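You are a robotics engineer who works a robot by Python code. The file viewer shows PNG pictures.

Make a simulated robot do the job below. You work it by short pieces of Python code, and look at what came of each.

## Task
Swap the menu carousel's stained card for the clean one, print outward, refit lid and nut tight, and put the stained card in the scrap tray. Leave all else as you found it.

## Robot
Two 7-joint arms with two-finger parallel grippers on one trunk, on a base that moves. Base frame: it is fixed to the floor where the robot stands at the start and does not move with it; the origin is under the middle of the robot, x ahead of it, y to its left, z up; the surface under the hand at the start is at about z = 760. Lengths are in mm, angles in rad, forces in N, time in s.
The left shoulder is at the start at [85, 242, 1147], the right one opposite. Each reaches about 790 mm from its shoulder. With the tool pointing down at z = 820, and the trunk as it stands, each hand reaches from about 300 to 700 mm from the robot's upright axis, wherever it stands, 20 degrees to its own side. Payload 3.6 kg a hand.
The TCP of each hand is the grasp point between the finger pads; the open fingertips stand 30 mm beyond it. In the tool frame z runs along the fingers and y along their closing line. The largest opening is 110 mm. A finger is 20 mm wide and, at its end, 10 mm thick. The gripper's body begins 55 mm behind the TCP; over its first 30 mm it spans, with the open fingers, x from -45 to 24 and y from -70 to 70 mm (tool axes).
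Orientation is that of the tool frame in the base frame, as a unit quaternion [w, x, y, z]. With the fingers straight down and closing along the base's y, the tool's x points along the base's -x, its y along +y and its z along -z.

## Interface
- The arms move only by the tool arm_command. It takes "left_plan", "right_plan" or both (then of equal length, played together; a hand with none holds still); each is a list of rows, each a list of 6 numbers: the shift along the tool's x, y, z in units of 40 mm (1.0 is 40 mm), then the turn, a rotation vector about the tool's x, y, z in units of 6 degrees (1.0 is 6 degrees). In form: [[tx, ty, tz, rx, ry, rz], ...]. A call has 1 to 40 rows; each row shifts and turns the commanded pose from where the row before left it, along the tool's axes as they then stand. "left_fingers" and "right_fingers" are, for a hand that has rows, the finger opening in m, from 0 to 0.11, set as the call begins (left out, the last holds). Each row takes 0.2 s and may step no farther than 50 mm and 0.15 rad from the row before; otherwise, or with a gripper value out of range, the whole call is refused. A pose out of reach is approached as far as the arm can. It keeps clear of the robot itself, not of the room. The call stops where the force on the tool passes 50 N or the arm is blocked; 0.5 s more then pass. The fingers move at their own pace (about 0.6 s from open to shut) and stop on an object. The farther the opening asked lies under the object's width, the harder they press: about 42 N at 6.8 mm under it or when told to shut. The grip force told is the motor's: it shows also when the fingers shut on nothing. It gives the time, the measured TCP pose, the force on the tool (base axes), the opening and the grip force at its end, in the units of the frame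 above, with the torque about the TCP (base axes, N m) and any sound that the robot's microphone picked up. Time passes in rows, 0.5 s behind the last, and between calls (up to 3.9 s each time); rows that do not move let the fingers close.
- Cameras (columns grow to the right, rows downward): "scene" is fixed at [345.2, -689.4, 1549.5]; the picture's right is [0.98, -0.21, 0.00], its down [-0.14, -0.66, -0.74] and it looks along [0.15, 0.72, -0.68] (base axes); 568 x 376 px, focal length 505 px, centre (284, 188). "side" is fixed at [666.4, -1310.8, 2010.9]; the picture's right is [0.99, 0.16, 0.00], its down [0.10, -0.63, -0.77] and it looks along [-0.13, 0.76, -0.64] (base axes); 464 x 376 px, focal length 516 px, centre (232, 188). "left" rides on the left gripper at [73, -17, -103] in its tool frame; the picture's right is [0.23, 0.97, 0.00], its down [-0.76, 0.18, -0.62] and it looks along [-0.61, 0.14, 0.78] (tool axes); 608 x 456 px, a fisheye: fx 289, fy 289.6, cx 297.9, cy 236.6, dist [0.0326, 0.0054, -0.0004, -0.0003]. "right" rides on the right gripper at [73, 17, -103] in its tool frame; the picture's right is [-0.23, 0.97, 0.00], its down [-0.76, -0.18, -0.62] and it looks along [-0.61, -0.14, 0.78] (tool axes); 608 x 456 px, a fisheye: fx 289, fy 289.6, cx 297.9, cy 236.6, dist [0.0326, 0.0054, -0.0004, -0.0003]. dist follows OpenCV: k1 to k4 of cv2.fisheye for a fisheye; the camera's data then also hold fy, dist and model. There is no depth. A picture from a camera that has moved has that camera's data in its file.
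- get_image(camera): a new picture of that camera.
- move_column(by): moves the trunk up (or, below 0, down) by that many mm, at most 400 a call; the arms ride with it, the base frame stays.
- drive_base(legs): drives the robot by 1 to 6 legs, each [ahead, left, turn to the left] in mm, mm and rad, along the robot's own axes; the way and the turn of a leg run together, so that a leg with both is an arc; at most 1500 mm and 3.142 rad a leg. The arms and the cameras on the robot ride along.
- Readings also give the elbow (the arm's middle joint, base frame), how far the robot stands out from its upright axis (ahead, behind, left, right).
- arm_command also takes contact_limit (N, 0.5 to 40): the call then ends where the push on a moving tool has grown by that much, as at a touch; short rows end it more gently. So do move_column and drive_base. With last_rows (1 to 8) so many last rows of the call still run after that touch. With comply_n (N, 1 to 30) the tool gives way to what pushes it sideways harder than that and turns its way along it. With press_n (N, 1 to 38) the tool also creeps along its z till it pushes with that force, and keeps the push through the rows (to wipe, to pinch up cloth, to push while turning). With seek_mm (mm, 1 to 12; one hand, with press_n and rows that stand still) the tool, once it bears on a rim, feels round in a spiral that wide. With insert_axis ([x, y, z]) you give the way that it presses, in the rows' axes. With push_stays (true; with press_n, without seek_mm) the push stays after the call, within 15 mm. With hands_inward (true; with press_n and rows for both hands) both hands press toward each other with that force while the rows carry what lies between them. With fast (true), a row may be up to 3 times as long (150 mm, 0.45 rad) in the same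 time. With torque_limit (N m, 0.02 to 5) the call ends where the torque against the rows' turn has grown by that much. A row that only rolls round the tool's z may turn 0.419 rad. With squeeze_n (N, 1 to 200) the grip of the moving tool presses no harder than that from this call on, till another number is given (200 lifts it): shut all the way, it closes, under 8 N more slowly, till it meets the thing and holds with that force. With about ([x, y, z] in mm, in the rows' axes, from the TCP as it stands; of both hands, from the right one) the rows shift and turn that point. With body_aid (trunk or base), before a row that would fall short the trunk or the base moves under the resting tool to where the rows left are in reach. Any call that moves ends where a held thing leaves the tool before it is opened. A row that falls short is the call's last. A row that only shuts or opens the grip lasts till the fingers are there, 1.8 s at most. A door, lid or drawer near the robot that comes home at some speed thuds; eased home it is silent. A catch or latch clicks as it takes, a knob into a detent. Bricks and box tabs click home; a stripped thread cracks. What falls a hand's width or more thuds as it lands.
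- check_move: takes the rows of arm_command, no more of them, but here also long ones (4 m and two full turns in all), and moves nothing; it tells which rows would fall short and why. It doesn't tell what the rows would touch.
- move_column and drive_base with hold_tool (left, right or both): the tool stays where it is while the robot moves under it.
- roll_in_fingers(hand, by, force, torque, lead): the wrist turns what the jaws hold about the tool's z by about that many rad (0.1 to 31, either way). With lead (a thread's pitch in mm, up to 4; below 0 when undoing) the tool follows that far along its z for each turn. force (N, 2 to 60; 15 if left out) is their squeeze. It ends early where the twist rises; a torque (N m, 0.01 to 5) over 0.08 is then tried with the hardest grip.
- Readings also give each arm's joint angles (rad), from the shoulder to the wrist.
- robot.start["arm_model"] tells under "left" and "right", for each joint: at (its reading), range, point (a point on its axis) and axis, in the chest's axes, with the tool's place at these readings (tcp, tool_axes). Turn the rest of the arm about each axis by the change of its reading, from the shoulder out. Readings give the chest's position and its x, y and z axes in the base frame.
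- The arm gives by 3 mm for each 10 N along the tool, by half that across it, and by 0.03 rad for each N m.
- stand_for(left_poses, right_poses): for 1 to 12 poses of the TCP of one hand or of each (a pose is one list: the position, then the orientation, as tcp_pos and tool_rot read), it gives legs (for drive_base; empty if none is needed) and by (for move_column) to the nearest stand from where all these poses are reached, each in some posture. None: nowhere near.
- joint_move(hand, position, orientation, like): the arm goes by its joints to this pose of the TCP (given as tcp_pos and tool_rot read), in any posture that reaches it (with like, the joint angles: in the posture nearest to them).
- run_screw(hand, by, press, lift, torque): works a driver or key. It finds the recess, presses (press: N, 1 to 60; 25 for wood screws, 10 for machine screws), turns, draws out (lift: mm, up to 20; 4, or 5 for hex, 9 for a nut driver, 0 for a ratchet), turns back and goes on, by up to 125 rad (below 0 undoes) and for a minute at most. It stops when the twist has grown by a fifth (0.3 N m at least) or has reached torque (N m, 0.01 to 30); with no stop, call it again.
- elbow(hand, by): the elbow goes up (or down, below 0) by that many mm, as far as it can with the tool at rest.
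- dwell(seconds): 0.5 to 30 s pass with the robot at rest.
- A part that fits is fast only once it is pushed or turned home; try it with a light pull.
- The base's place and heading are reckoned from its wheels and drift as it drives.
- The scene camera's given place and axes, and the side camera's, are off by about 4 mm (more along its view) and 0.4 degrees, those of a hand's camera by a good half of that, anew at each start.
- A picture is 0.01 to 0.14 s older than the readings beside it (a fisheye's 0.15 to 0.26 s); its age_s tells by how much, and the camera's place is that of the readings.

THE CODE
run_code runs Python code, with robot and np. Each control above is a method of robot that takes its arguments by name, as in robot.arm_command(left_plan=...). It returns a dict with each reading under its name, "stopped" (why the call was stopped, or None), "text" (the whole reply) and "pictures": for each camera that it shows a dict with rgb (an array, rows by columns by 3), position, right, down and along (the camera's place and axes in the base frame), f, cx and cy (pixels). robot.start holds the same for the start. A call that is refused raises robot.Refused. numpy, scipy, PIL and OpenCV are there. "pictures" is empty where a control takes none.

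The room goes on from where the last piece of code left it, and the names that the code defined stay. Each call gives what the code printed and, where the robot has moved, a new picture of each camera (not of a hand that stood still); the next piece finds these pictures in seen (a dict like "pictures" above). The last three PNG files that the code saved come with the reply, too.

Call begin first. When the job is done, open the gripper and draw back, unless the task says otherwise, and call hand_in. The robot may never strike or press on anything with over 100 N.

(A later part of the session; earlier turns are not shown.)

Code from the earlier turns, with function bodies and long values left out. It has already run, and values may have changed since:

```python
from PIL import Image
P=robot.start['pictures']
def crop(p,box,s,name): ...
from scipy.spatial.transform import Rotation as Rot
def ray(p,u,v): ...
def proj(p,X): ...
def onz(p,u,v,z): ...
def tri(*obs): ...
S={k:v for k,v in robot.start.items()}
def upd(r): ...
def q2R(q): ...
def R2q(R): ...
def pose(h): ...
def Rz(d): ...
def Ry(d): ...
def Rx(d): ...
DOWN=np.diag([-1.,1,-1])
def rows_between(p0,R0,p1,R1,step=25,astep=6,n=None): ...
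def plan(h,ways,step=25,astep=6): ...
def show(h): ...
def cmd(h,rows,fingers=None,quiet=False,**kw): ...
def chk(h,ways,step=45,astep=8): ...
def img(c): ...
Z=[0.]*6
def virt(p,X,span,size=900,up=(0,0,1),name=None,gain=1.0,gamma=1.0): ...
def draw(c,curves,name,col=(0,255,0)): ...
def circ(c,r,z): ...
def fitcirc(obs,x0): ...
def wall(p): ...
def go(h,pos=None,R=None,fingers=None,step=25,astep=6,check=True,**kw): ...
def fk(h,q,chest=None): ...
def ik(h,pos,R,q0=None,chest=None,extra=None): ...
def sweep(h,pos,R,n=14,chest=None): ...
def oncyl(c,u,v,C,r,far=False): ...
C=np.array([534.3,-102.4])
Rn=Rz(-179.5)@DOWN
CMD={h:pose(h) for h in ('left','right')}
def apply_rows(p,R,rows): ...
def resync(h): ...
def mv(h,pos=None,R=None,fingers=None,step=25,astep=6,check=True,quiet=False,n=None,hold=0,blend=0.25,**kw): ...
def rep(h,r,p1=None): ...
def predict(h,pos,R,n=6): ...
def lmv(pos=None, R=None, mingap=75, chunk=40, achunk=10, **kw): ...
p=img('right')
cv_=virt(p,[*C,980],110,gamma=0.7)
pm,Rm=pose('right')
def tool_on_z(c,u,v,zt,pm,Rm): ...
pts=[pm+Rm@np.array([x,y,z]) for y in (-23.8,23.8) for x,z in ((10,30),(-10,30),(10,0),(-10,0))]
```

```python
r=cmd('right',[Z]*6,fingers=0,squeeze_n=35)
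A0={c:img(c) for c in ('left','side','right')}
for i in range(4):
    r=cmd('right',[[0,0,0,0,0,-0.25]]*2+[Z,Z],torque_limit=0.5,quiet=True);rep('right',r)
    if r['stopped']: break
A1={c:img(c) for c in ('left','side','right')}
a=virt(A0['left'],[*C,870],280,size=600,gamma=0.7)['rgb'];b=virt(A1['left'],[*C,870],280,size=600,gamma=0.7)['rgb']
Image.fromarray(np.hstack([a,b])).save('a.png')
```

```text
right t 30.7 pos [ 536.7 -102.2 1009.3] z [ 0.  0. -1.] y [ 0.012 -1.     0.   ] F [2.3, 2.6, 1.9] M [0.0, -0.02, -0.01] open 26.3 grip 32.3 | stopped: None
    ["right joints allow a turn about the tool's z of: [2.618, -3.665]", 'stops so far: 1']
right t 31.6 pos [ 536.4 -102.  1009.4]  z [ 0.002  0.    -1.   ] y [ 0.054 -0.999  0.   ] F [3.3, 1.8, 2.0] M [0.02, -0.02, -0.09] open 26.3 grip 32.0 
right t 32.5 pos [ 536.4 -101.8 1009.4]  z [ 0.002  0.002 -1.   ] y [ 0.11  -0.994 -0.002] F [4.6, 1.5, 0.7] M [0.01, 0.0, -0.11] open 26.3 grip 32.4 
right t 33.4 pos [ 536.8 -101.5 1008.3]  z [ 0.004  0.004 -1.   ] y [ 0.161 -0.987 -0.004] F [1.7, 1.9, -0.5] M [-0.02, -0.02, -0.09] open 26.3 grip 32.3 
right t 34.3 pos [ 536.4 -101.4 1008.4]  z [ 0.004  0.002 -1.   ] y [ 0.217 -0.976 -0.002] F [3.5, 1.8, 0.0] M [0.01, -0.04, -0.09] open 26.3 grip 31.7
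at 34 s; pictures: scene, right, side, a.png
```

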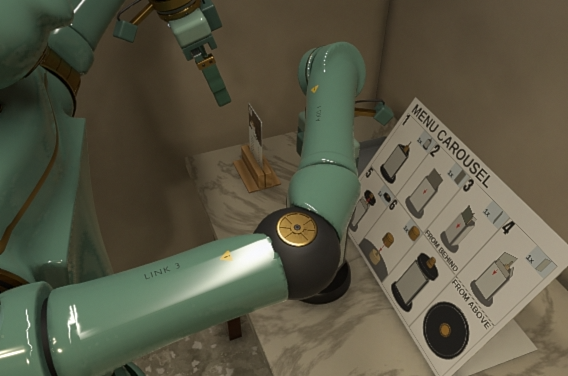

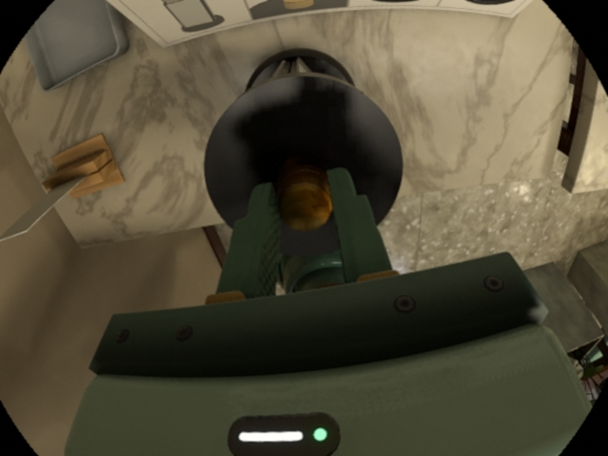

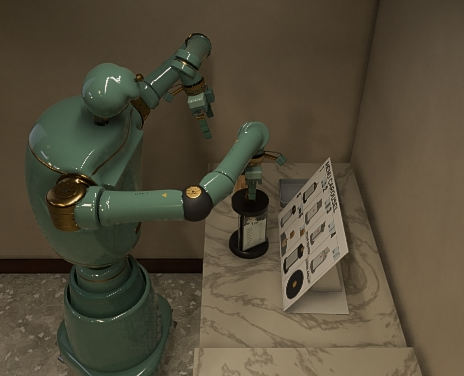

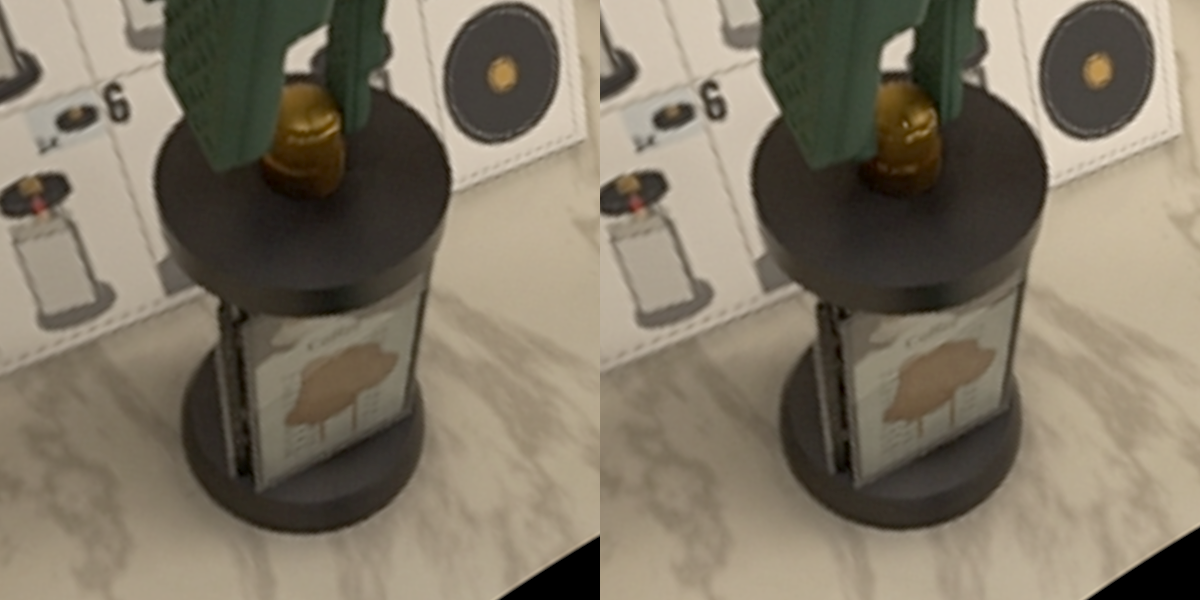

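```python
resync('right')
def turn(deg,dz=0,per=6,**kw):
    n=max(1,int(np.ceil(abs(deg)/per)))
    rows=[[0,0,-dz/n/40,0,0,-deg/n/6]]*n+[Z,Z,Z]   # deg>0: counter-clockwise from above
    r=cmd('right',rows,quiet=True,**kw)
    pm,Rm=pose('right')
    print('yaw %.1f'%np.degrees(np.arctan2(-Rm[0,1],Rm[1,1])),'pos',pm,'F',S['right_ft_force'],'M',S['right_moment'],'open',S['right_opening'],r['stopped'] or '',[l for l in r['text'].split('\n') if 'sound' in l or 'hear' in l or 'mean' in l])
    return r
for i in range(6):
    r=turn(28,dz=0.08,torque_limit=0.4)
    if r['stopped']: break
print(r['text'])
A2={c:img(c) for c in ('left','side','right')}
a=virt(A0['left'],[*C,870],280,size=600,gamma=0.7)['rgb'];b=virt(A2['left'],[*C,870],280,size=600,gamma=0.7)['rgb']
Image.fromarray(np.hstack([a,b])).save('a.png')
```

```text
yaw -139.5 pos [ 534.2 -100.9 1009.4] F [2.1, 4.5, 0.6] M [0.2, -0.01, -0.02] open 26.3  ['left_mean force: [0.23, 0.18, 0.1]', 'right_mean force: [2.48, 4.24, 1.02]']
yaw -111.4 pos [ 534.2  -99.6 1009.1] F [0.2, 4.3, 0.2] M [0.17, -0.06, -0.03] open 26.3  ['left_mean force: [-0.04, 0.02, 0.01]', 'right_mean force: [0.34, 4.97, 0.45]']
yaw -83.4 pos [ 533.6 -101.1 1010.1] F [-2.5, 3.8, 0.9] M [0.02, 0.06, -0.04] open 26.3  ['left_mean force: [0.13, -0.08, -0.13]', 'right_mean force: [-2.23, 4.18, 1.42]']
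yaw -55.4 pos [ 531.9 -101.3 1009.7] F [-3.4, 2.6, 1.8] M [0.03, 0.17, 0.01] open 26.3  ['left_mean force: [-0.51, -0.04, -0.18]', 'right_mean force: [-3.79, 3.15, 1.13]']
yaw -27.3 pos [ 531.8 -102.1 1010.3] F [-4.8, 1.1, 0.3] M [0.04, 0.12, -0.03] open 26.3  ['left_mean force: [0.08, 0.22, 0.34]', 'right_mean force: [-4.86, 1.56, 0.82]']
yaw 0.6 pos [ 531.5 -102.6 1010.3] F [-5.3, -1.4, 3.5] M [-0.02, 0.12, 0.0] open 26.3  ['left_mean force: [-0.15, -0.11, 0.34]', 'right_mean force: [-5.64, -0.96, 3.15]']
time_s: 44.5
left_tcp_pos: [373.6, 22.4, 1161.1]
left_tool_rot: [0.145, -0.069, 0.987, 0.013]
left_ft_force: [-0.5, 0.5, 0.1]
left_mean force: [-0.15, -0.11, 0.34]
left_moment: [0.03, -0.01, -0.02]
left_opening: 110.1
left_grip_force: 0.1
left_joint angles: [2.337, 0.906, -1.37, 2.337, -1.946, 2.246, -2.323]
left_elbow: [292.0, 288.0, 1272.1]
right_tcp_pos: [531.5, -102.6, 1010.3]
right_tool_rot: [-0.002, -0.005, 1.0, -0.001]
right_ft_force: [-5.3, -1.4, 3.5]
right_mean force: [-5.64, -0.96, 3.15]
right_moment: [-0.02, 0.12, 0.0]
right_opening: 26.3
right_grip_force: 32.6
right_joint angles: [1.962, -0.079, -1.686, 1.196, -1.915, 1.852, -2.487]
right_elbow: [414.5, -365.9, 1203.8]
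right joints allow a turn about the tool's z of: [5.76, -0.524]
trunk travel left (down, up): [-264.0, 499.0]
robot x, y, heading: [30.2, -175.9, -0.004]
stands out: [562.0, 298.0, 536.0, 299.0]
chest position: [93.3, -177.2, 1148.8]
chest axes: [[0.9831, -0.0042, -0.1829], [0.0043, 1.0, 0.0], [0.1829, -0.0008, 0.9831]]
stops so far: 1
at 45 s; pictures: scene, right, side, a.png
```

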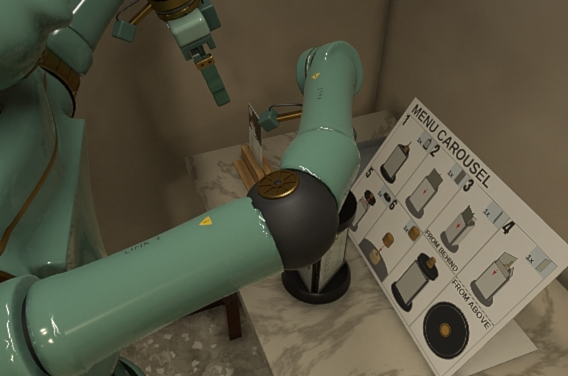

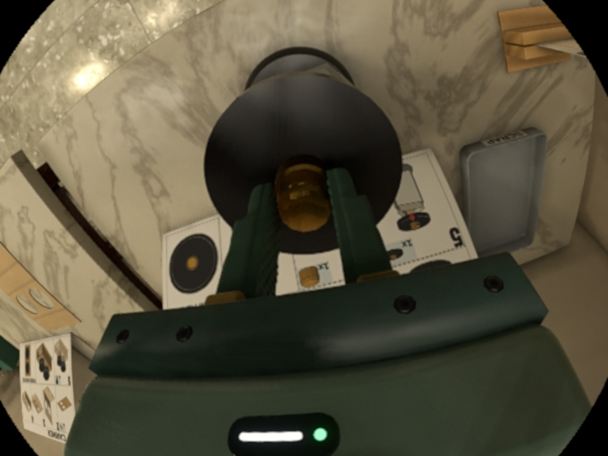

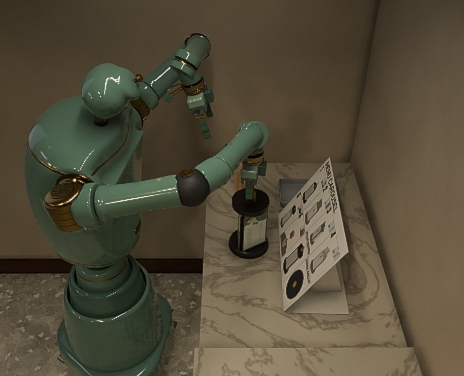

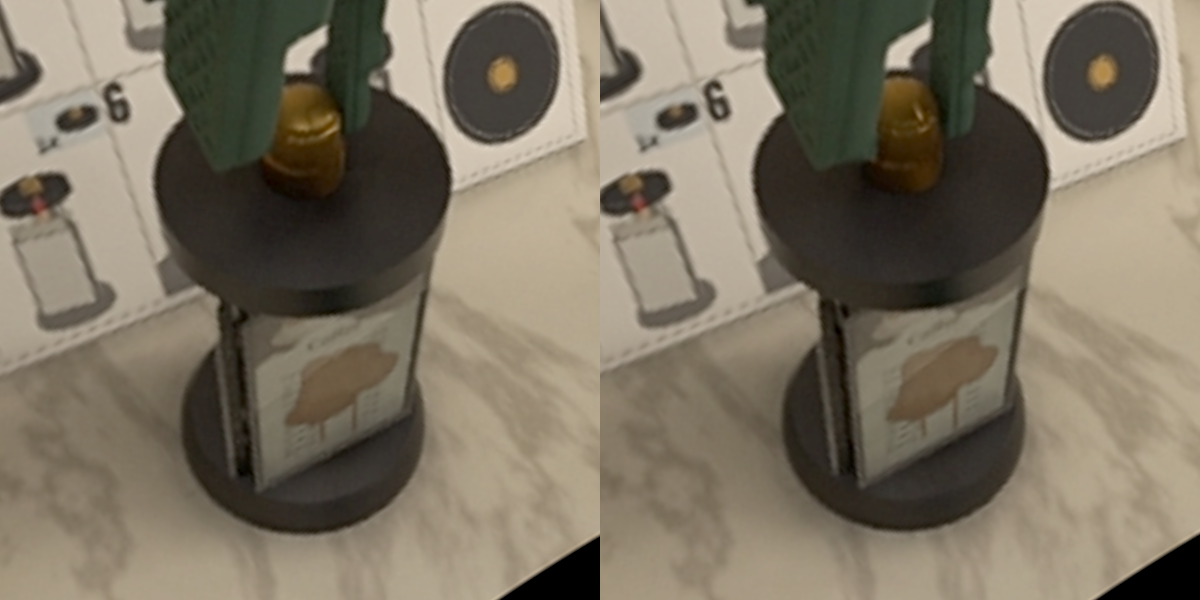

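```python
def meanF(h='right'):
    r=upd(robot.dwell(seconds=1.0));return np.array(r.get(h+'_mean force',r[h+'_ft_force']))
def regrip(z,yaw=-179.5,Cc=None):
    Cc=C if Cc is None else Cc
    cmd('right',[Z]*3,fingers=40,quiet=True);resync('right')
    p0,R0=CMD['right'];y0=np.degrees(np.arctan2(-R0[0,1],R0[1,1]))
    if y0>90: y0-=360
    mv('right',[*Cc,z],Rz((y0+yaw)/2)@DOWN,astep=8,quiet=True,blend=0.4)
    mv('right',[*Cc,z],Rz(yaw)@DOWN,astep=8,quiet=True,blend=0.4)
    mv('right',[*Cc,z],Rz(yaw)@DOWN,blend=0.4)
    r=cmd('right',[Z]*7,fingers=0,squeeze_n=25,quiet=True);print('gripped',pose('right')[0],S['right_opening'],r.get('right_mean force'),S['right_moment'])
C=np.array([534.0,-102.2])
regrip(1010.5)
for i in range(3):
    r=turn(60,dz=0.33,per=7.5,torque_limit=0.4)
    if r['stopped']: break
```

```text
right t 52.3 pos [ 534.2 -102.3 1011.8] err [ 0.2 -0.1  1.3] z [ 0.006  0.002 -1.   ] y [ 0.012 -1.    -0.002] F [-0.8, 0.2, -0.6] M [0.01, 0.02, 0.02] open 40.6 grip 0.0 
gripped [ 536.1 -102.9 1010.6] 26.6 [0.69, -0.94, 1.28] [0.02, -0.02, 0.02]
yaw -119.1 pos [ 534.9 -101.5 1010.9] F [-1.6, 5.7, 3.9] M [0.12, 0.14, -0.02] open 26.6  ['left_mean force: [0.06, 0.12, 0.1]', 'right_mean force: [-2.18, 5.39, 4.05]']
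yaw -59.3 pos [ 532.  -100.3 1010.5] F [-5.6, 0.9, 5.5] M [-0.02, 0.14, -0.01] open 26.6  ['left_mean force: [-0.2, -0.21, 0.25]', 'right_mean force: [-5.75, 1.7, 5.7]']
yaw 0.3 pos [ 532.5 -101.6 1010.4] F [-6.1, -1.6, 5.6] M [-0.01, 0.21, 0.01] open 26.6  ['left_mean force: [0.12, -0.33, -0.32]', 'right_mean force: [-5.94, -1.3, 5.39]']
at 61 s; pictures: scene, side
```

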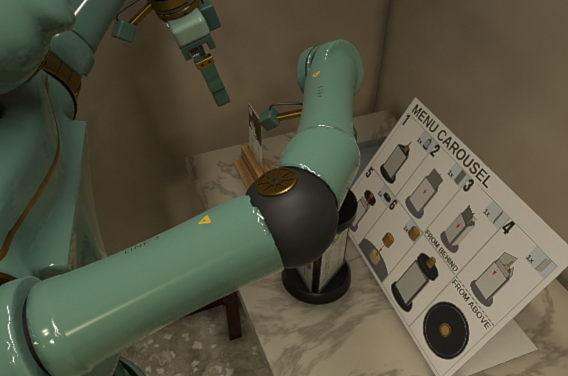

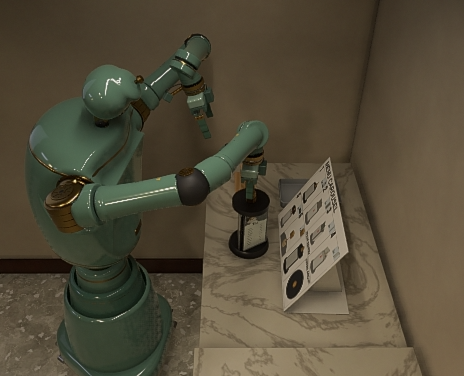

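```python
r=cmd('right',[Z]*8,comply_n=1,quiet=True);rep('right',r)
A3={c:img(c) for c in ('left','side','right')}
def pair(p0,p1,X,span,name,size=600,gamma=0.7):
    a=virt(p0,X,span,size=size,gamma=gamma)['rgb'];b=virt(p1,X,span,size=size,gamma=gamma)['rgb']
    Image.fromarray(np.hstack([a,b])).save(name)
pair(P['side'],A3['side'],[*C,870],300,'a.png')
pair(A0['left'],A3['left'],[*C,970],140,'b.png')
r=cmd('right',[[0,0,-0.5/40,0,0,0]]*4+[Z]*3,contact_limit=4,quiet=True);rep('right',r)
```

```text
right t 63.2 pos [ 529.2 -103.7 1011.4]  z [-0.006 -0.002 -1.   ] y [-0.012  1.    -0.002] F [-2.8, 0.0, -0.6] M [0.02, 0.07, -0.01] open 26.6 grip 24.6 
right t 65.0 pos [ 529.3 -103.7 1011.4]  z [-0.008 -0.002 -1.   ] y [-0.008  1.    -0.002] F [-2.4, -0.3, 0.3] M [0.0, 0.01, 0.0] open 26.6 grip 24.3 
     ["stopped in row 6 (right hand): the force on the tool changed by as much as was asked; the commanded pose now lies on the row's line, as far along as the tool got"]
at 65 s; pictures: scene, side, a.png, b.png
```

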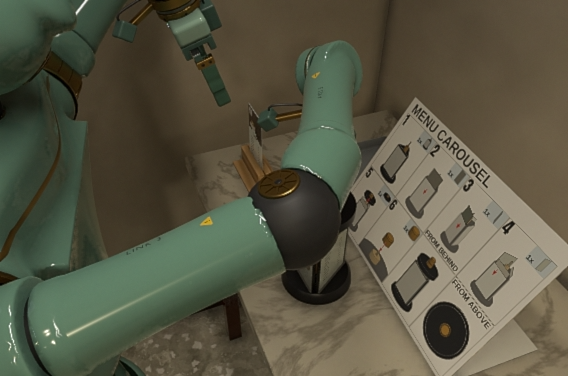

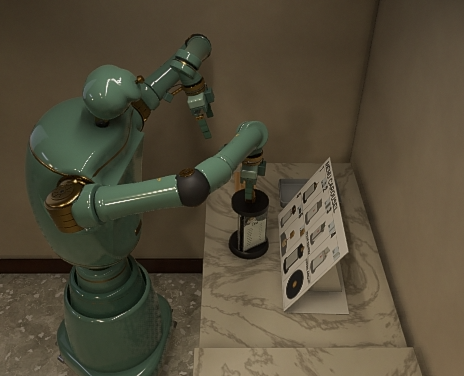

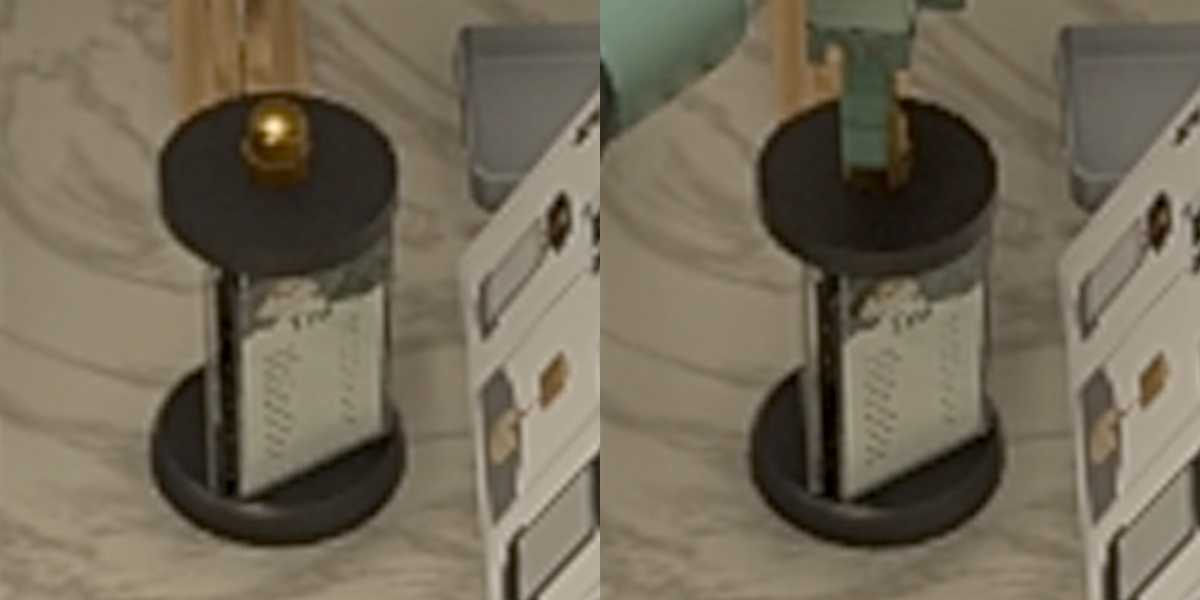

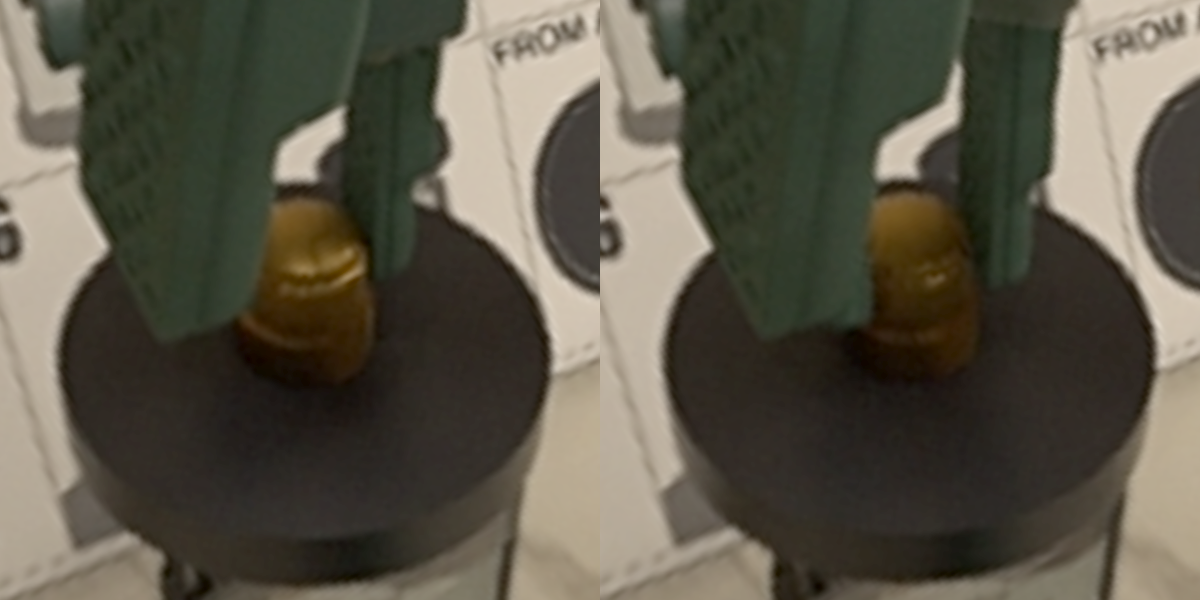

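```python
def turnc(deg,per=7.5,**kw):
    n=max(1,int(np.ceil(abs(deg)/per)))
    r=cmd('right',[[0,0,0,0,0,-deg/n/6]]*n+[Z,Z,Z],quiet=True,comply_n=1,**kw)
    pm,Rm=pose('right')
    print('yaw %.1f'%np.degrees(np.arctan2(-Rm[0,1],Rm[1,1])),'pos',pm,'z',Rm[:,2],'F',r.get('right_mean force'),'M',S['right_moment'],'open',S['right_opening'],r['stopped'] or '')
    return r
C=np.array([533.0,-102.4])
regrip(1012)
p=img('right');pm,Rm=pose('right');virt(p,[*C,980],110,name='a.png',gamma=0.7)
for i in range(3):
    r=turnc(60)
    if r['stopped']: break
p=img('right');virt(p,[*C,980],110,name='b.png',gamma=0.7)
r=cmd('right',[[0,0,-0.5/40,0,0,0]]*6+[Z]*3,contact_limit=4,quiet=True);rep('right',r)
```

```text
right t 71.8 pos [ 532.1 -102.6 1011.8] err [-0.9 -0.2 -0.2] z [-0.     0.002 -1.   ] y [ 0.012 -1.    -0.002] F [0.3, -0.5, 0.1] M [-0.03, 0.01, -0.02] open 40.5 grip 0.0 
gripped [ 533.9 -103.4 1012.7] 26.6 [0.77, -1.57, 0.93] [0.01, -0.02, -0.04]
yaw -119.6 pos [ 532.3 -102.1 1012.5] z [-0.001  0.002 -1.   ] F [-1.56, 0.24, 0.26] M [-0.02, 0.01, 0.01] open 26.6 
yaw -59.6 pos [ 533. -102. 1012.] z [-0.002  0.001 -1.   ] F [-2.01, -1.04, 0.17] M [-0.02, 0.01, 0.0] open 26.6 
yaw 0.5 pos [ 531.8 -103.3 1012.8] z [ 0.002  0.    -1.   ] F [-1.38, -1.18, -0.26] M [-0.01, 0.02, 0.06] open 26.6 
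right t 83.0 pos [ 531.8 -103.3 1012.8]  z [ 0.002  0.    -1.   ] y [-0.006  1.    -0.   ] F [1.0, 2.8, -0.4] M [-0.04, -0.04, 0.02] open 26.6 grip 24.8 
     ["stopped in row 6 (right hand): the force on the tool changed by as much as was asked; the commanded pose now lies on the row's line, as far along as the tool got"]
at 83 s; pictures: scene, side, a.png, b.png
```

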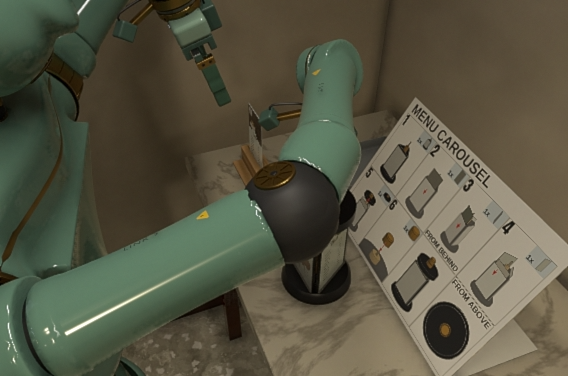

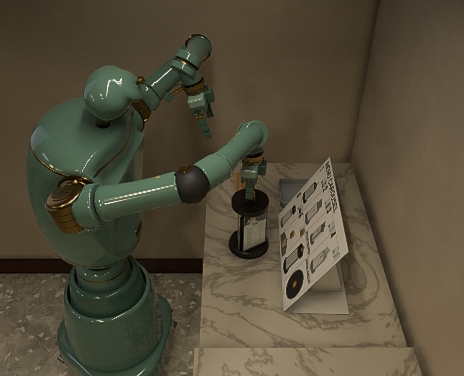

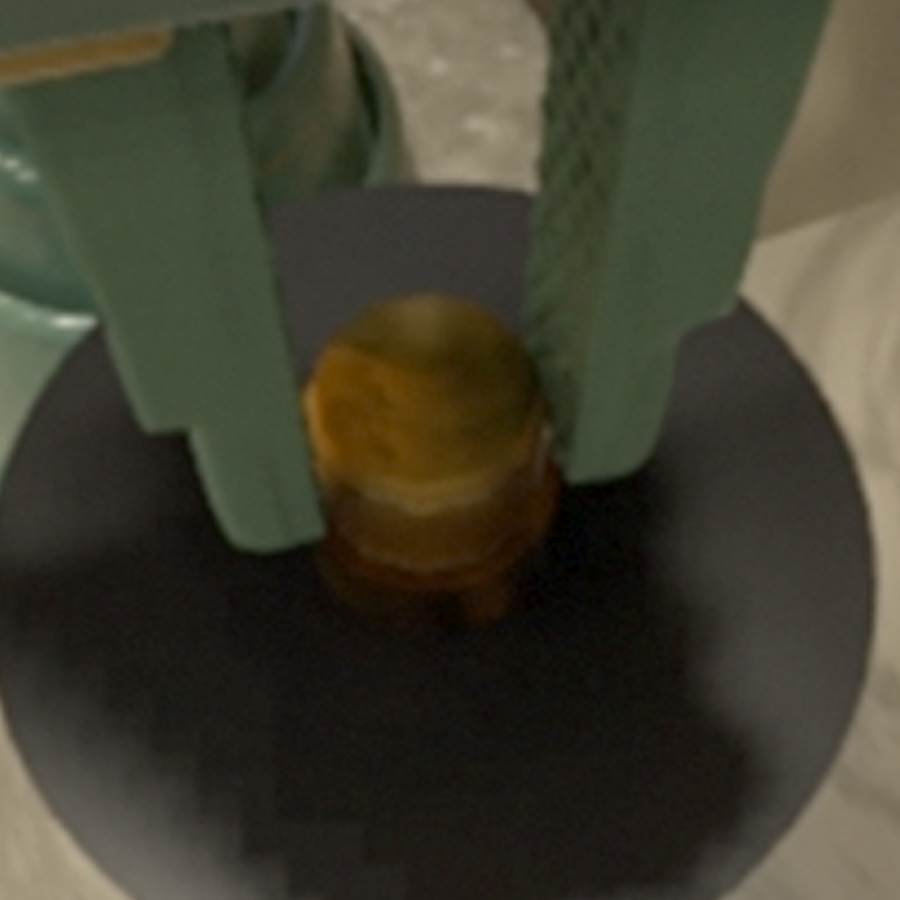

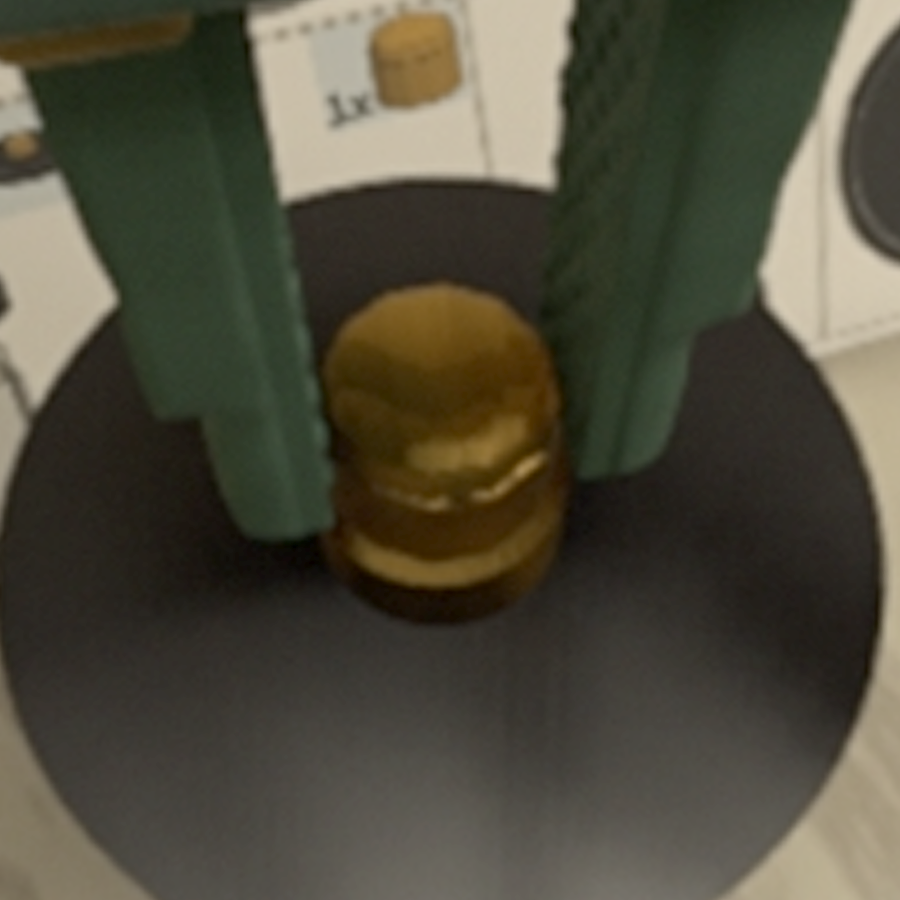

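```python
C=np.array([532.8,-102.7]);total=540
for k in range(4):
    z=pose('right')[0][2]
    regrip(max(z,1012.5))
    r=turnc(180);total+=180
    if r['stopped']: break
    z0=pose('right')[0][2]
    r=cmd('right',[[0,0,-0.5/40,0,0,0]]*10+[Z]*3,contact_limit=4,quiet=True)
    print(total,'pull:',z0,'->',pose('right')[0],S['right_ft_force'],r['stopped'])
    if not r['stopped']: break
p=img('left');pair(A0['left'],p,[*C,970],140,'b.png')
```

```text
right t 90.4 pos [ 532.5 -101.5 1011.9] err [-0.3  1.2 -0.9] z [-0.     0.004 -1.   ] y [ 0.008 -1.    -0.004] F [-0.2, 0.2, -0.4] M [-0.04, 0.03, -0.02] open 40.4 grip 0.0 
gripped [ 532.3 -103.7 1013.6] 26.6 [0.81, -1.38, 0.08] [0.0, -0.04, -0.06]
yaw 0.3 pos [ 531.6 -103.4 1014.4] z [-0.006 -0.002 -1.   ] F [-2.05, -1.13, 0.1] M [-0.01, -0.01, 0.04] open 26.6 
720 pull: 1014.4 -> [ 531.6 -103.4 1014.4] [0.6, -1.1, 0.1] stopped in row 5 (right hand): the force on the tool changed by as much as was asked; the commanded pose now lies on the row's line, as far along as the tool got
right t 106.7 pos [ 533.6 -102.9 1013.9] err [ 0.8 -0.2 -0.5] z [-0.004 -0.002 -1.   ] y [ 0.012 -1.     0.002] F [-0.1, -0.2, 0.0] M [0.01, 0.0, -0.03] open 39.5 grip 0.1 
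gripped [ 533.6 -103.2 1014.4] 26.7 [0.85, -0.69, 1.05] [-0.09, -0.15, 0.01]
yaw 0.7 pos [ 532.8 -102.3 1015.8] z [-0.004 -0.004 -1.   ] F [-1.35, -0.79, 1.39] M [-0.01, -0.02, 0.04] open 26.7 
900 pull: 1015.8 -> [ 532.8 -102.3 1015.8] [0.7, -1.6, -1.2] stopped in row 5 (right hand): the force on the tool changed by as much as was asked; the commanded pose now lies on the row's line, as far along as the tool got
right t 122.9 pos [ 531.7 -104.2 1015.9] err [-1.1 -1.5  0.1] z [ 0.002  0.006 -1.   ] y [ 0.01  -1.    -0.006] F [0.0, 0.3, -0.5] M [-0.01, -0.05, -0.01] open 39.4 grip 0.1 
gripped [ 532.  -103.7 1016.5] 26.8 [-0.63, 1.49, 0.59] [0.02, 0.03, 0.02]
yaw 0.3 pos [ 532.4 -103.3 1015.7] z [ 0.  0. -1.] F [-0.46, 1.72, 0.04] M [0.0, -0.03, 0.03] open 26.8 
1080 pull: 1015.7 -> [ 532.4 -103.4 1015.7] [0.5, 3.0, -0.3] stopped in row 6 (right hand): the force on the tool changed by as much as was asked; the commanded pose now lies on the row's line, as far along as the tool got
right t 139.4 pos [ 532.4 -101.9 1016.3] err [-0.4  0.8  0.6] z [ 0.    -0.006 -1.   ] y [ 0.012 -1.     0.006] F [0.3, 0.0, 0.5] M [0.02, 0.02, -0.03] open 40.9 grip 0.1 
gripped [ 531.4 -102.8 1015.4] 26.5 [-1.12, -0.67, 0.11] [-0.04, 0.07, -0.01]
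yaw 0.6 pos [ 534.2 -103.  1015.4] z [ 0.006  0.004 -1.   ] F [-0.73, 1.29, 0.7] M [0.04, 0.06, -0.06] open 26.5 
1260 pull: 1015.4 -> [ 534.2 -103.  1015.4] [0.8, -1.3, 0.6] stopped in row 6 (right hand): the force on the tool changed by as much as was asked; the commanded pose now lies on the row's line, as far along as the tool got
at 149 s; pictures: scene, right, side, b.png
```

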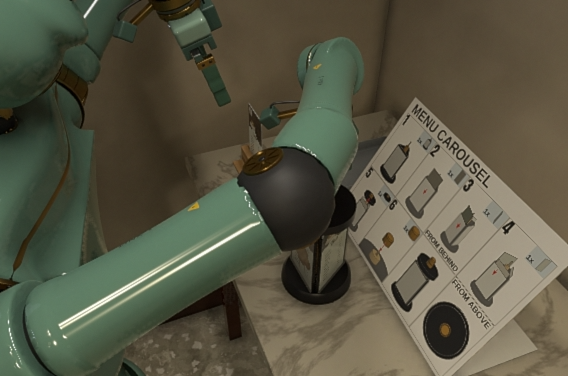

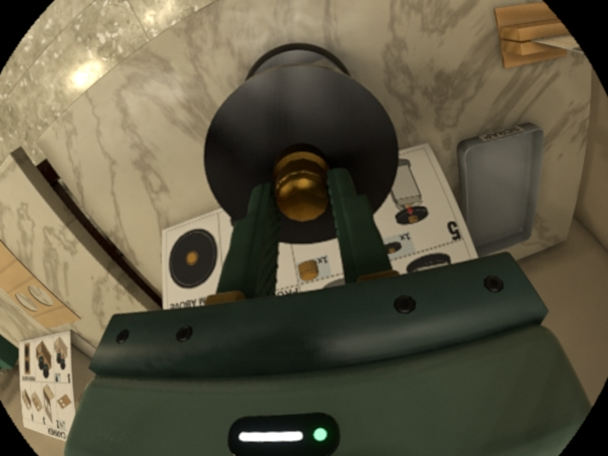

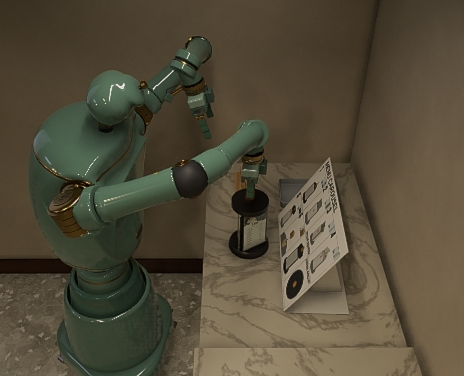

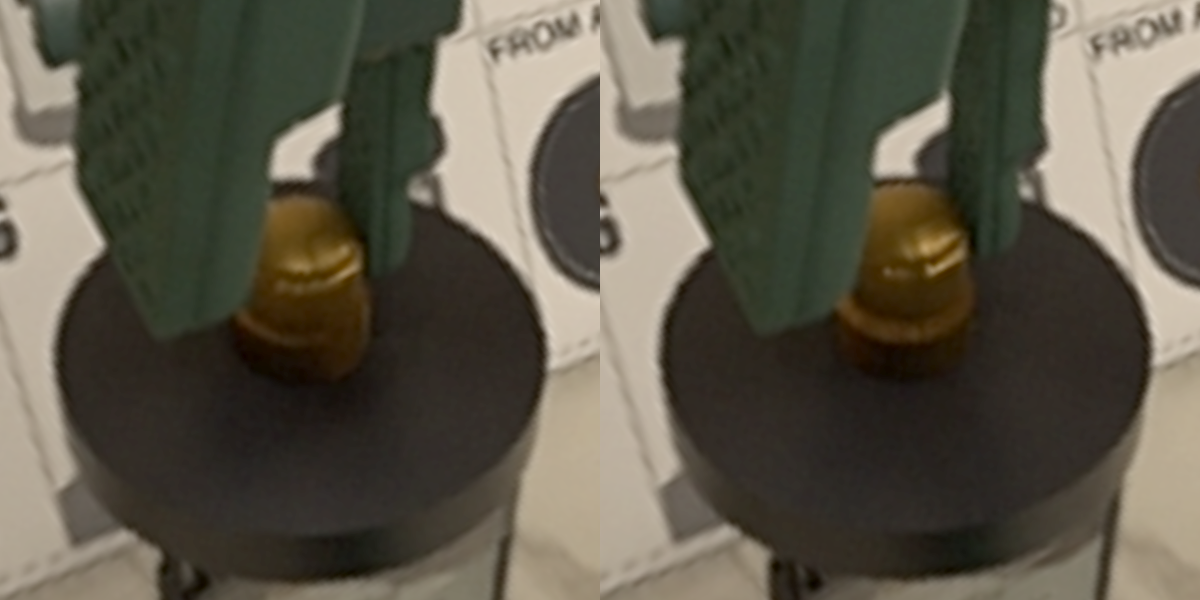

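```python
print(S['right_joint angles'],S['right_elbow'],S['chest position'])
C=np.array([532.8,-103.0])
def strokes(n):
    global total
    for k in range(n):
        regrip(1009.8+total/360*1.0)
        r=turnc(180);total+=180
        if r['stopped']: return False
        z0=pose('right')[0][2]
        r=cmd('right',[[0,0,-0.5/40,0,0,0]]*10+[Z]*3,contact_limit=4,quiet=True)
        print(total,'pull:',z0,'->',pose('right')[0],S['right_ft_force'],r['stopped'],S['right_joint angles'])
        if not r['stopped']: return True
free=strokes(4)
p=img('left');pair(A0['left'],p,[*C,970],140,'b.png')
```

```text
[2.145, -0.087, -1.834, 1.22, -1.651, 1.723, -2.456] [409.9, -364.5, 1231.4] [102.5, -176.3, 1130.2]
right t 155.9 pos [ 532.5 -104.1 1012.6] err [-0.3 -1.1 -0.7] z [ 0.    -0.004 -1.   ] y [ 0.008 -1.     0.004] F [0.5, -0.4, -0.1] M [0.0, 0.01, -0.01] open 39.6 grip 0.0 
gripped [ 530.9 -102.9 1013.2] 26.6 [0.09, 2.03, 0.77] [0.04, -0.01, 0.0]
yaw 0.5 pos [ 530.8 -102.9 1013.7] z [ 0.  0. -1.] F [0.38, 0.27, 0.22] M [0.05, 0.03, -0.03] open 26.6 
1440 pull: 1013.7 -> [ 530.9 -102.9 1013.7] [-1.6, -0.8, 0.5] stopped in row 3 (right hand): the force on the tool changed by as much as was asked; the commanded pose now lies on the row's line, as far along as the tool got [2.152, -0.091, -1.85, 1.216, -1.627, 1.712, -2.457]
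right t 171.6 pos [ 534.1 -103.2 1014.1] err [ 1.3 -0.2  0.3] z [-0.002  0.004 -1.   ] y [ 0.012 -1.    -0.004] F [0.1, -0.3, -1.1] M [-0.03, -0.01, 0.01] open 40.5 grip 0.0 
gripped [ 532.4 -103.7 1012.6] 26.6 [-0.78, 1.92, 0.08] [0.04, 0.0, 0.01]
yaw 0.5 pos [ 534.1 -104.  1012.8] z [ 0.006  0.    -1.   ] F [0.53, 0.16, -0.17] M [0.04, -0.02, 0.01] open 26.6 
1620 pull: 1012.8 -> [ 534.1 -103.6 1017.9] [0.3, -0.1, -1.6] None [2.169, -0.093, -1.861, 1.222, -1.611, 1.702, -2.452]
at 182 s; pictures: scene, side, b.png
```

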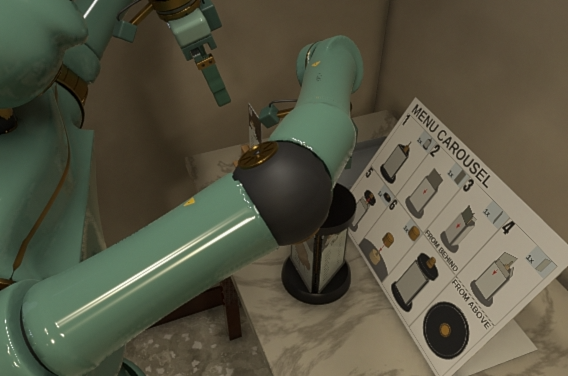

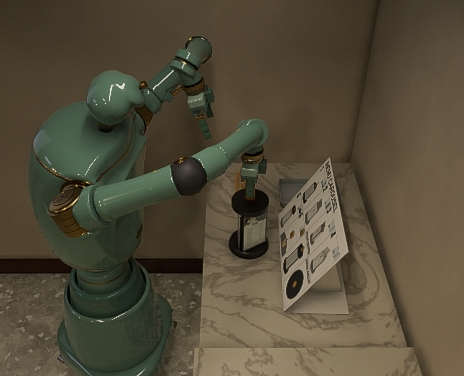

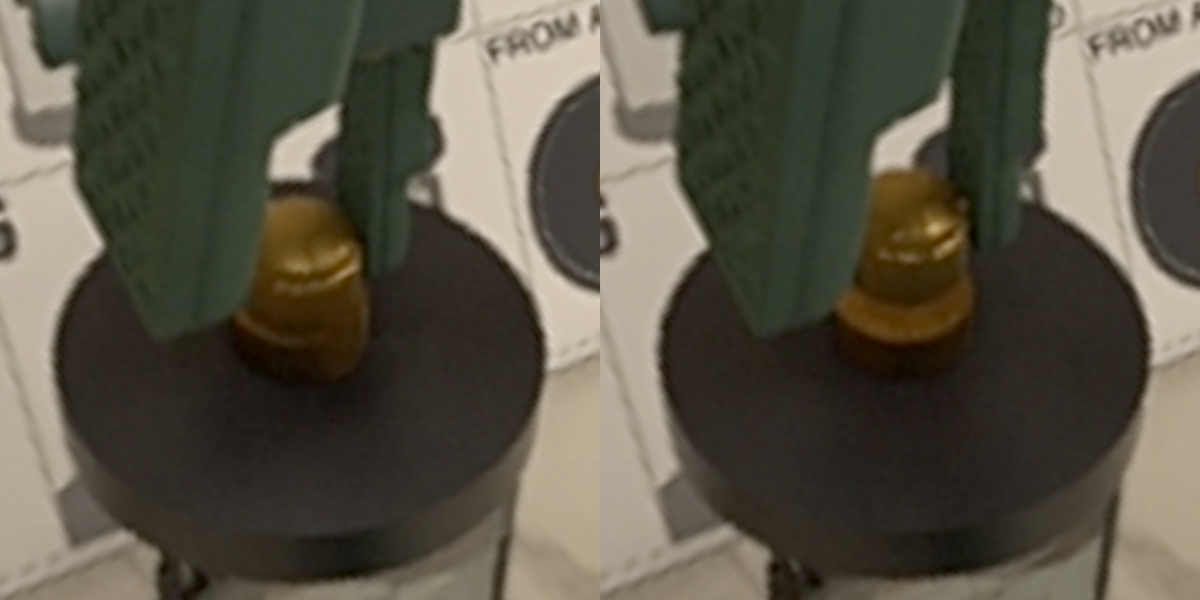

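```python
NUT_OFF=dict(pose=pose('right'),img=img('right'),left=img('left'))
resync('right');p0,R0=CMD['right']
mv('right',p0+[0,0,15],step=2,contact_limit=4)
NUT_UP=dict(pose=pose('right'),img=img('right'),left=img('left'))
mv('right',p0+[0,0,40],step=8)
p=img('left');pair(NUT_UP['left'],p,[*C,985],120,'b.png')
pair(NUT_UP['img'],img('right'),[*C,985],100,'a.png')
```

```text
right t 184.2 pos [ 532.4 -103.6 1034.2] err [-1.7  0.   1.3] z [ 0.006  0.    -1.   ] y [-0.006  1.    -0.   ] F [-0.1, 0.8, -0.5] M [-0.02, 0.02, 0.0] open 26.6 grip 24.6 
right t 185.4 pos [ 533.6 -104.  1059.9] err [-0.5 -0.4  2. ] z [ 0.006  0.    -1.   ] y [-0.008  1.    -0.   ] F [-0.4, -0.4, -0.6] M [-0.02, 0.0, 0.01] open 26.6 grip 24.5
at 185 s; pictures: scene, right, side, b.png, a.png
```

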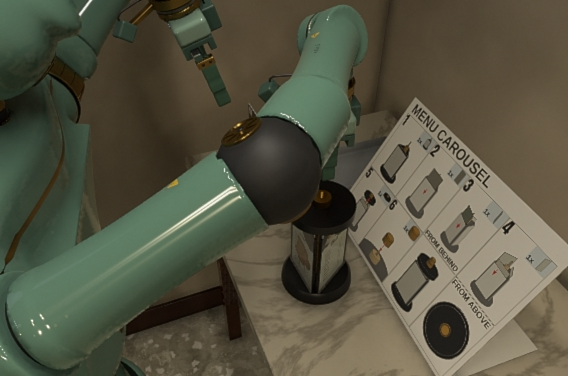

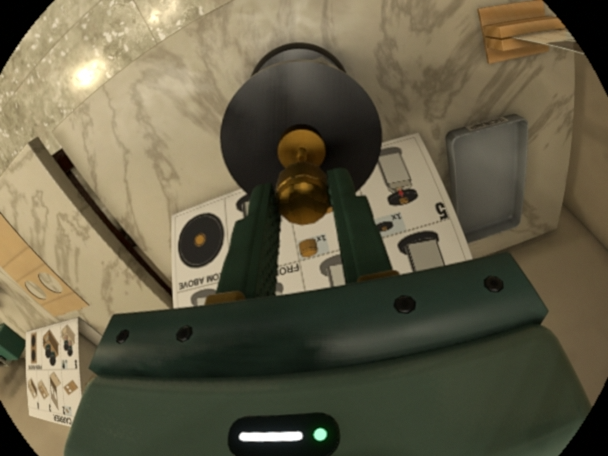

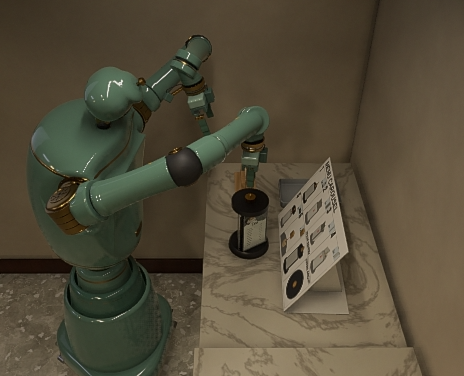

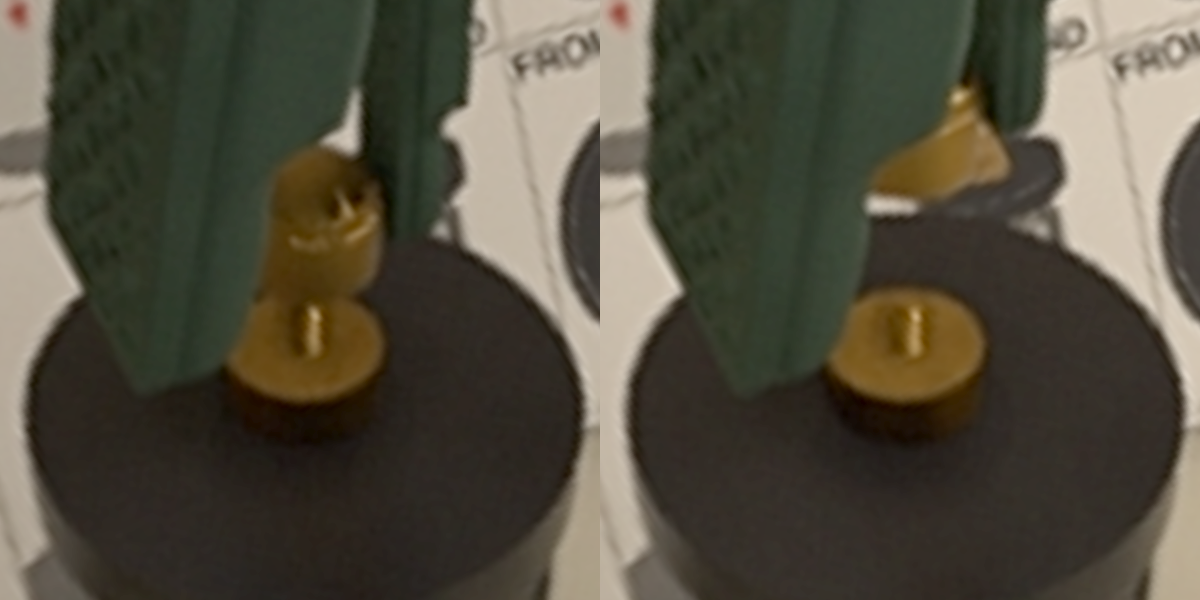

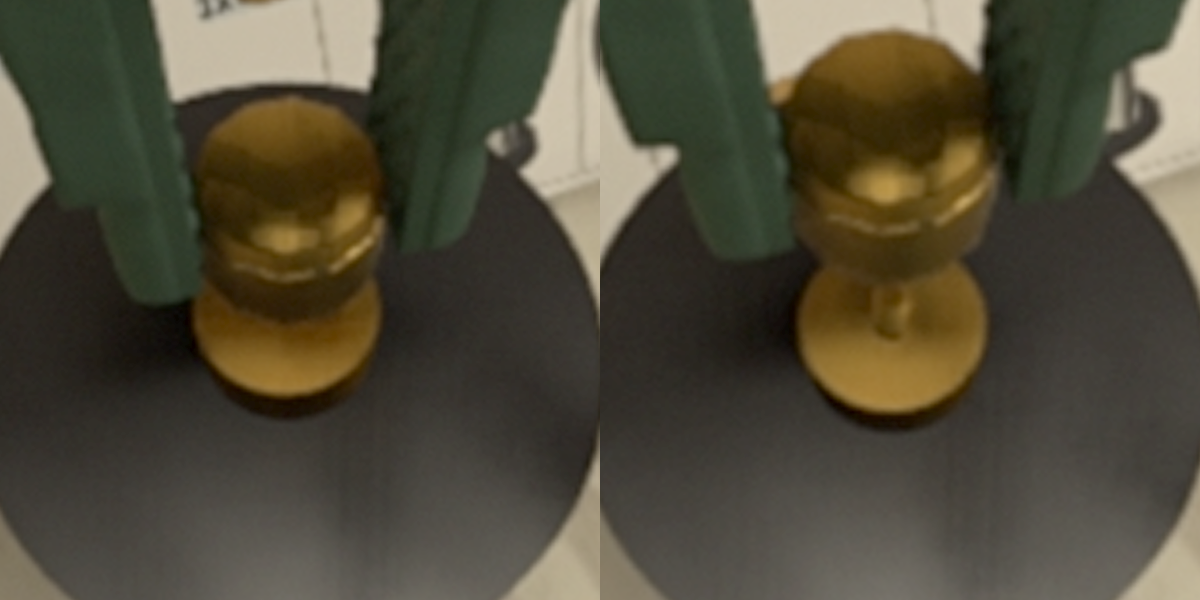

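```python
R0_=Rz(0)@DOWN
NUTP=np.array([515.,-405.])
mv('right',[520,-300,1060],R0_)
mv('right',[*NUTP,950],R0_)
mv('right',[*NUTP,810],R0_,step=15)
r=mv('right',[*NUTP,785],R0_,step=1.5,contact_limit=3)
```

```text
right t 187.5 pos [ 518.6 -298.5 1061. ] err [-1.4  1.5  1. ] z [ 0.    -0.002 -1.   ] y [-0.006  1.    -0.002] F [0.4, 0.0, -0.4] M [-0.02, 0.0, 0.0] open 26.6 grip 24.5 
right t 189.4 pos [ 517.5 -405.2  950.5] err [ 2.5 -0.2  0.5] z [ 0.  0. -1.] y [0. 1. 0.] F [0.4, 0.5, -0.5] M [-0.02, 0.02, 0.01] open 26.6 grip 25.2 
right t 191.8 pos [ 514.1 -404.6  808.1] err [-0.9  0.4 -1.9] z [ 0.     0.002 -1.   ] y [0.    1.    0.002] F [-0.5, -0.6, -1.5] M [-0.02, -0.03, -0.02] open 26.6 grip 25.0 
right t 194.7 pos [ 515.  -405.5  797.2] err [ 0.  -0.5 12.2] z [ 0.     0.002 -1.   ] y [0.    1.    0.002] F [0.0, -0.2, -1.0] M [-0.04, -0.03, -0.01] open 26.6 grip 24.4 
     ["stopped in row 12 (right hand): the force on the tool changed by as much as was asked; the commanded pose now lies on the row's line, as far along as the tool got"]
at 195 s; pictures: scene, right, side
```

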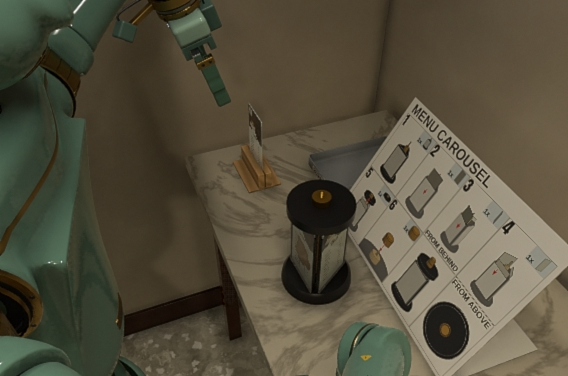

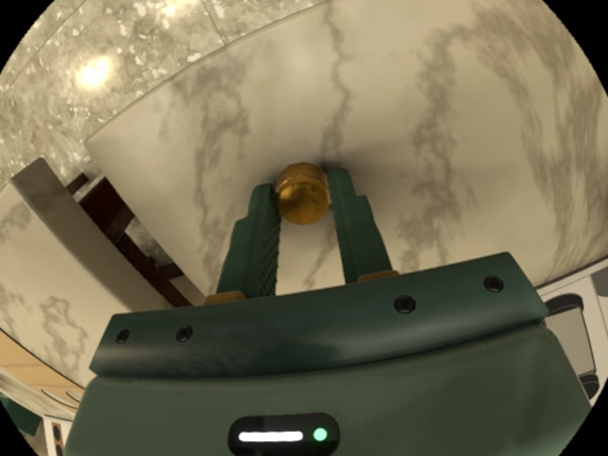

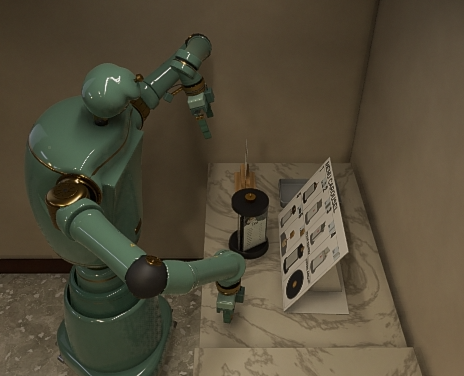

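```python
r=cmd('right',[[0,0,0.6/40,0,0,0]]*2+[Z]*4,quiet=True);rep('right',r);print(r.get('right_mean force'))
if r['right_mean force'][2]>1.5:
    NUT_DOWN=dict(pose=pose('right'),img=img('right'))
    cmd('right',[Z]*4,fingers=44,quiet=True);resync('right')
    NUT_OPEN=dict(pose=pose('right'),img=img('right'))
    mv('right',[*NUTP,850],R0_,step=10)
```

```text
right t 195.9 pos [ 514.7 -405.2  796.9]  z [ 0.     0.002 -1.   ] y [0.    1.    0.002] F [-0.4, -1.0, 3.9] M [0.04, 0.09, -0.01] open 26.6 grip 24.9 
[-0.77, -0.54, 3.65]
right t 199.2 pos [ 515.3 -407.3  849.3] err [ 0.3 -2.3 -0.7] z [ 0.     0.002 -1.   ] y [0.002 1.    0.002] F [0.5, -0.6, 0.4] M [-0.02, 0.02, -0.04] open 43.6 grip 0.1
at 199 s; pictures: scene, right, side
```

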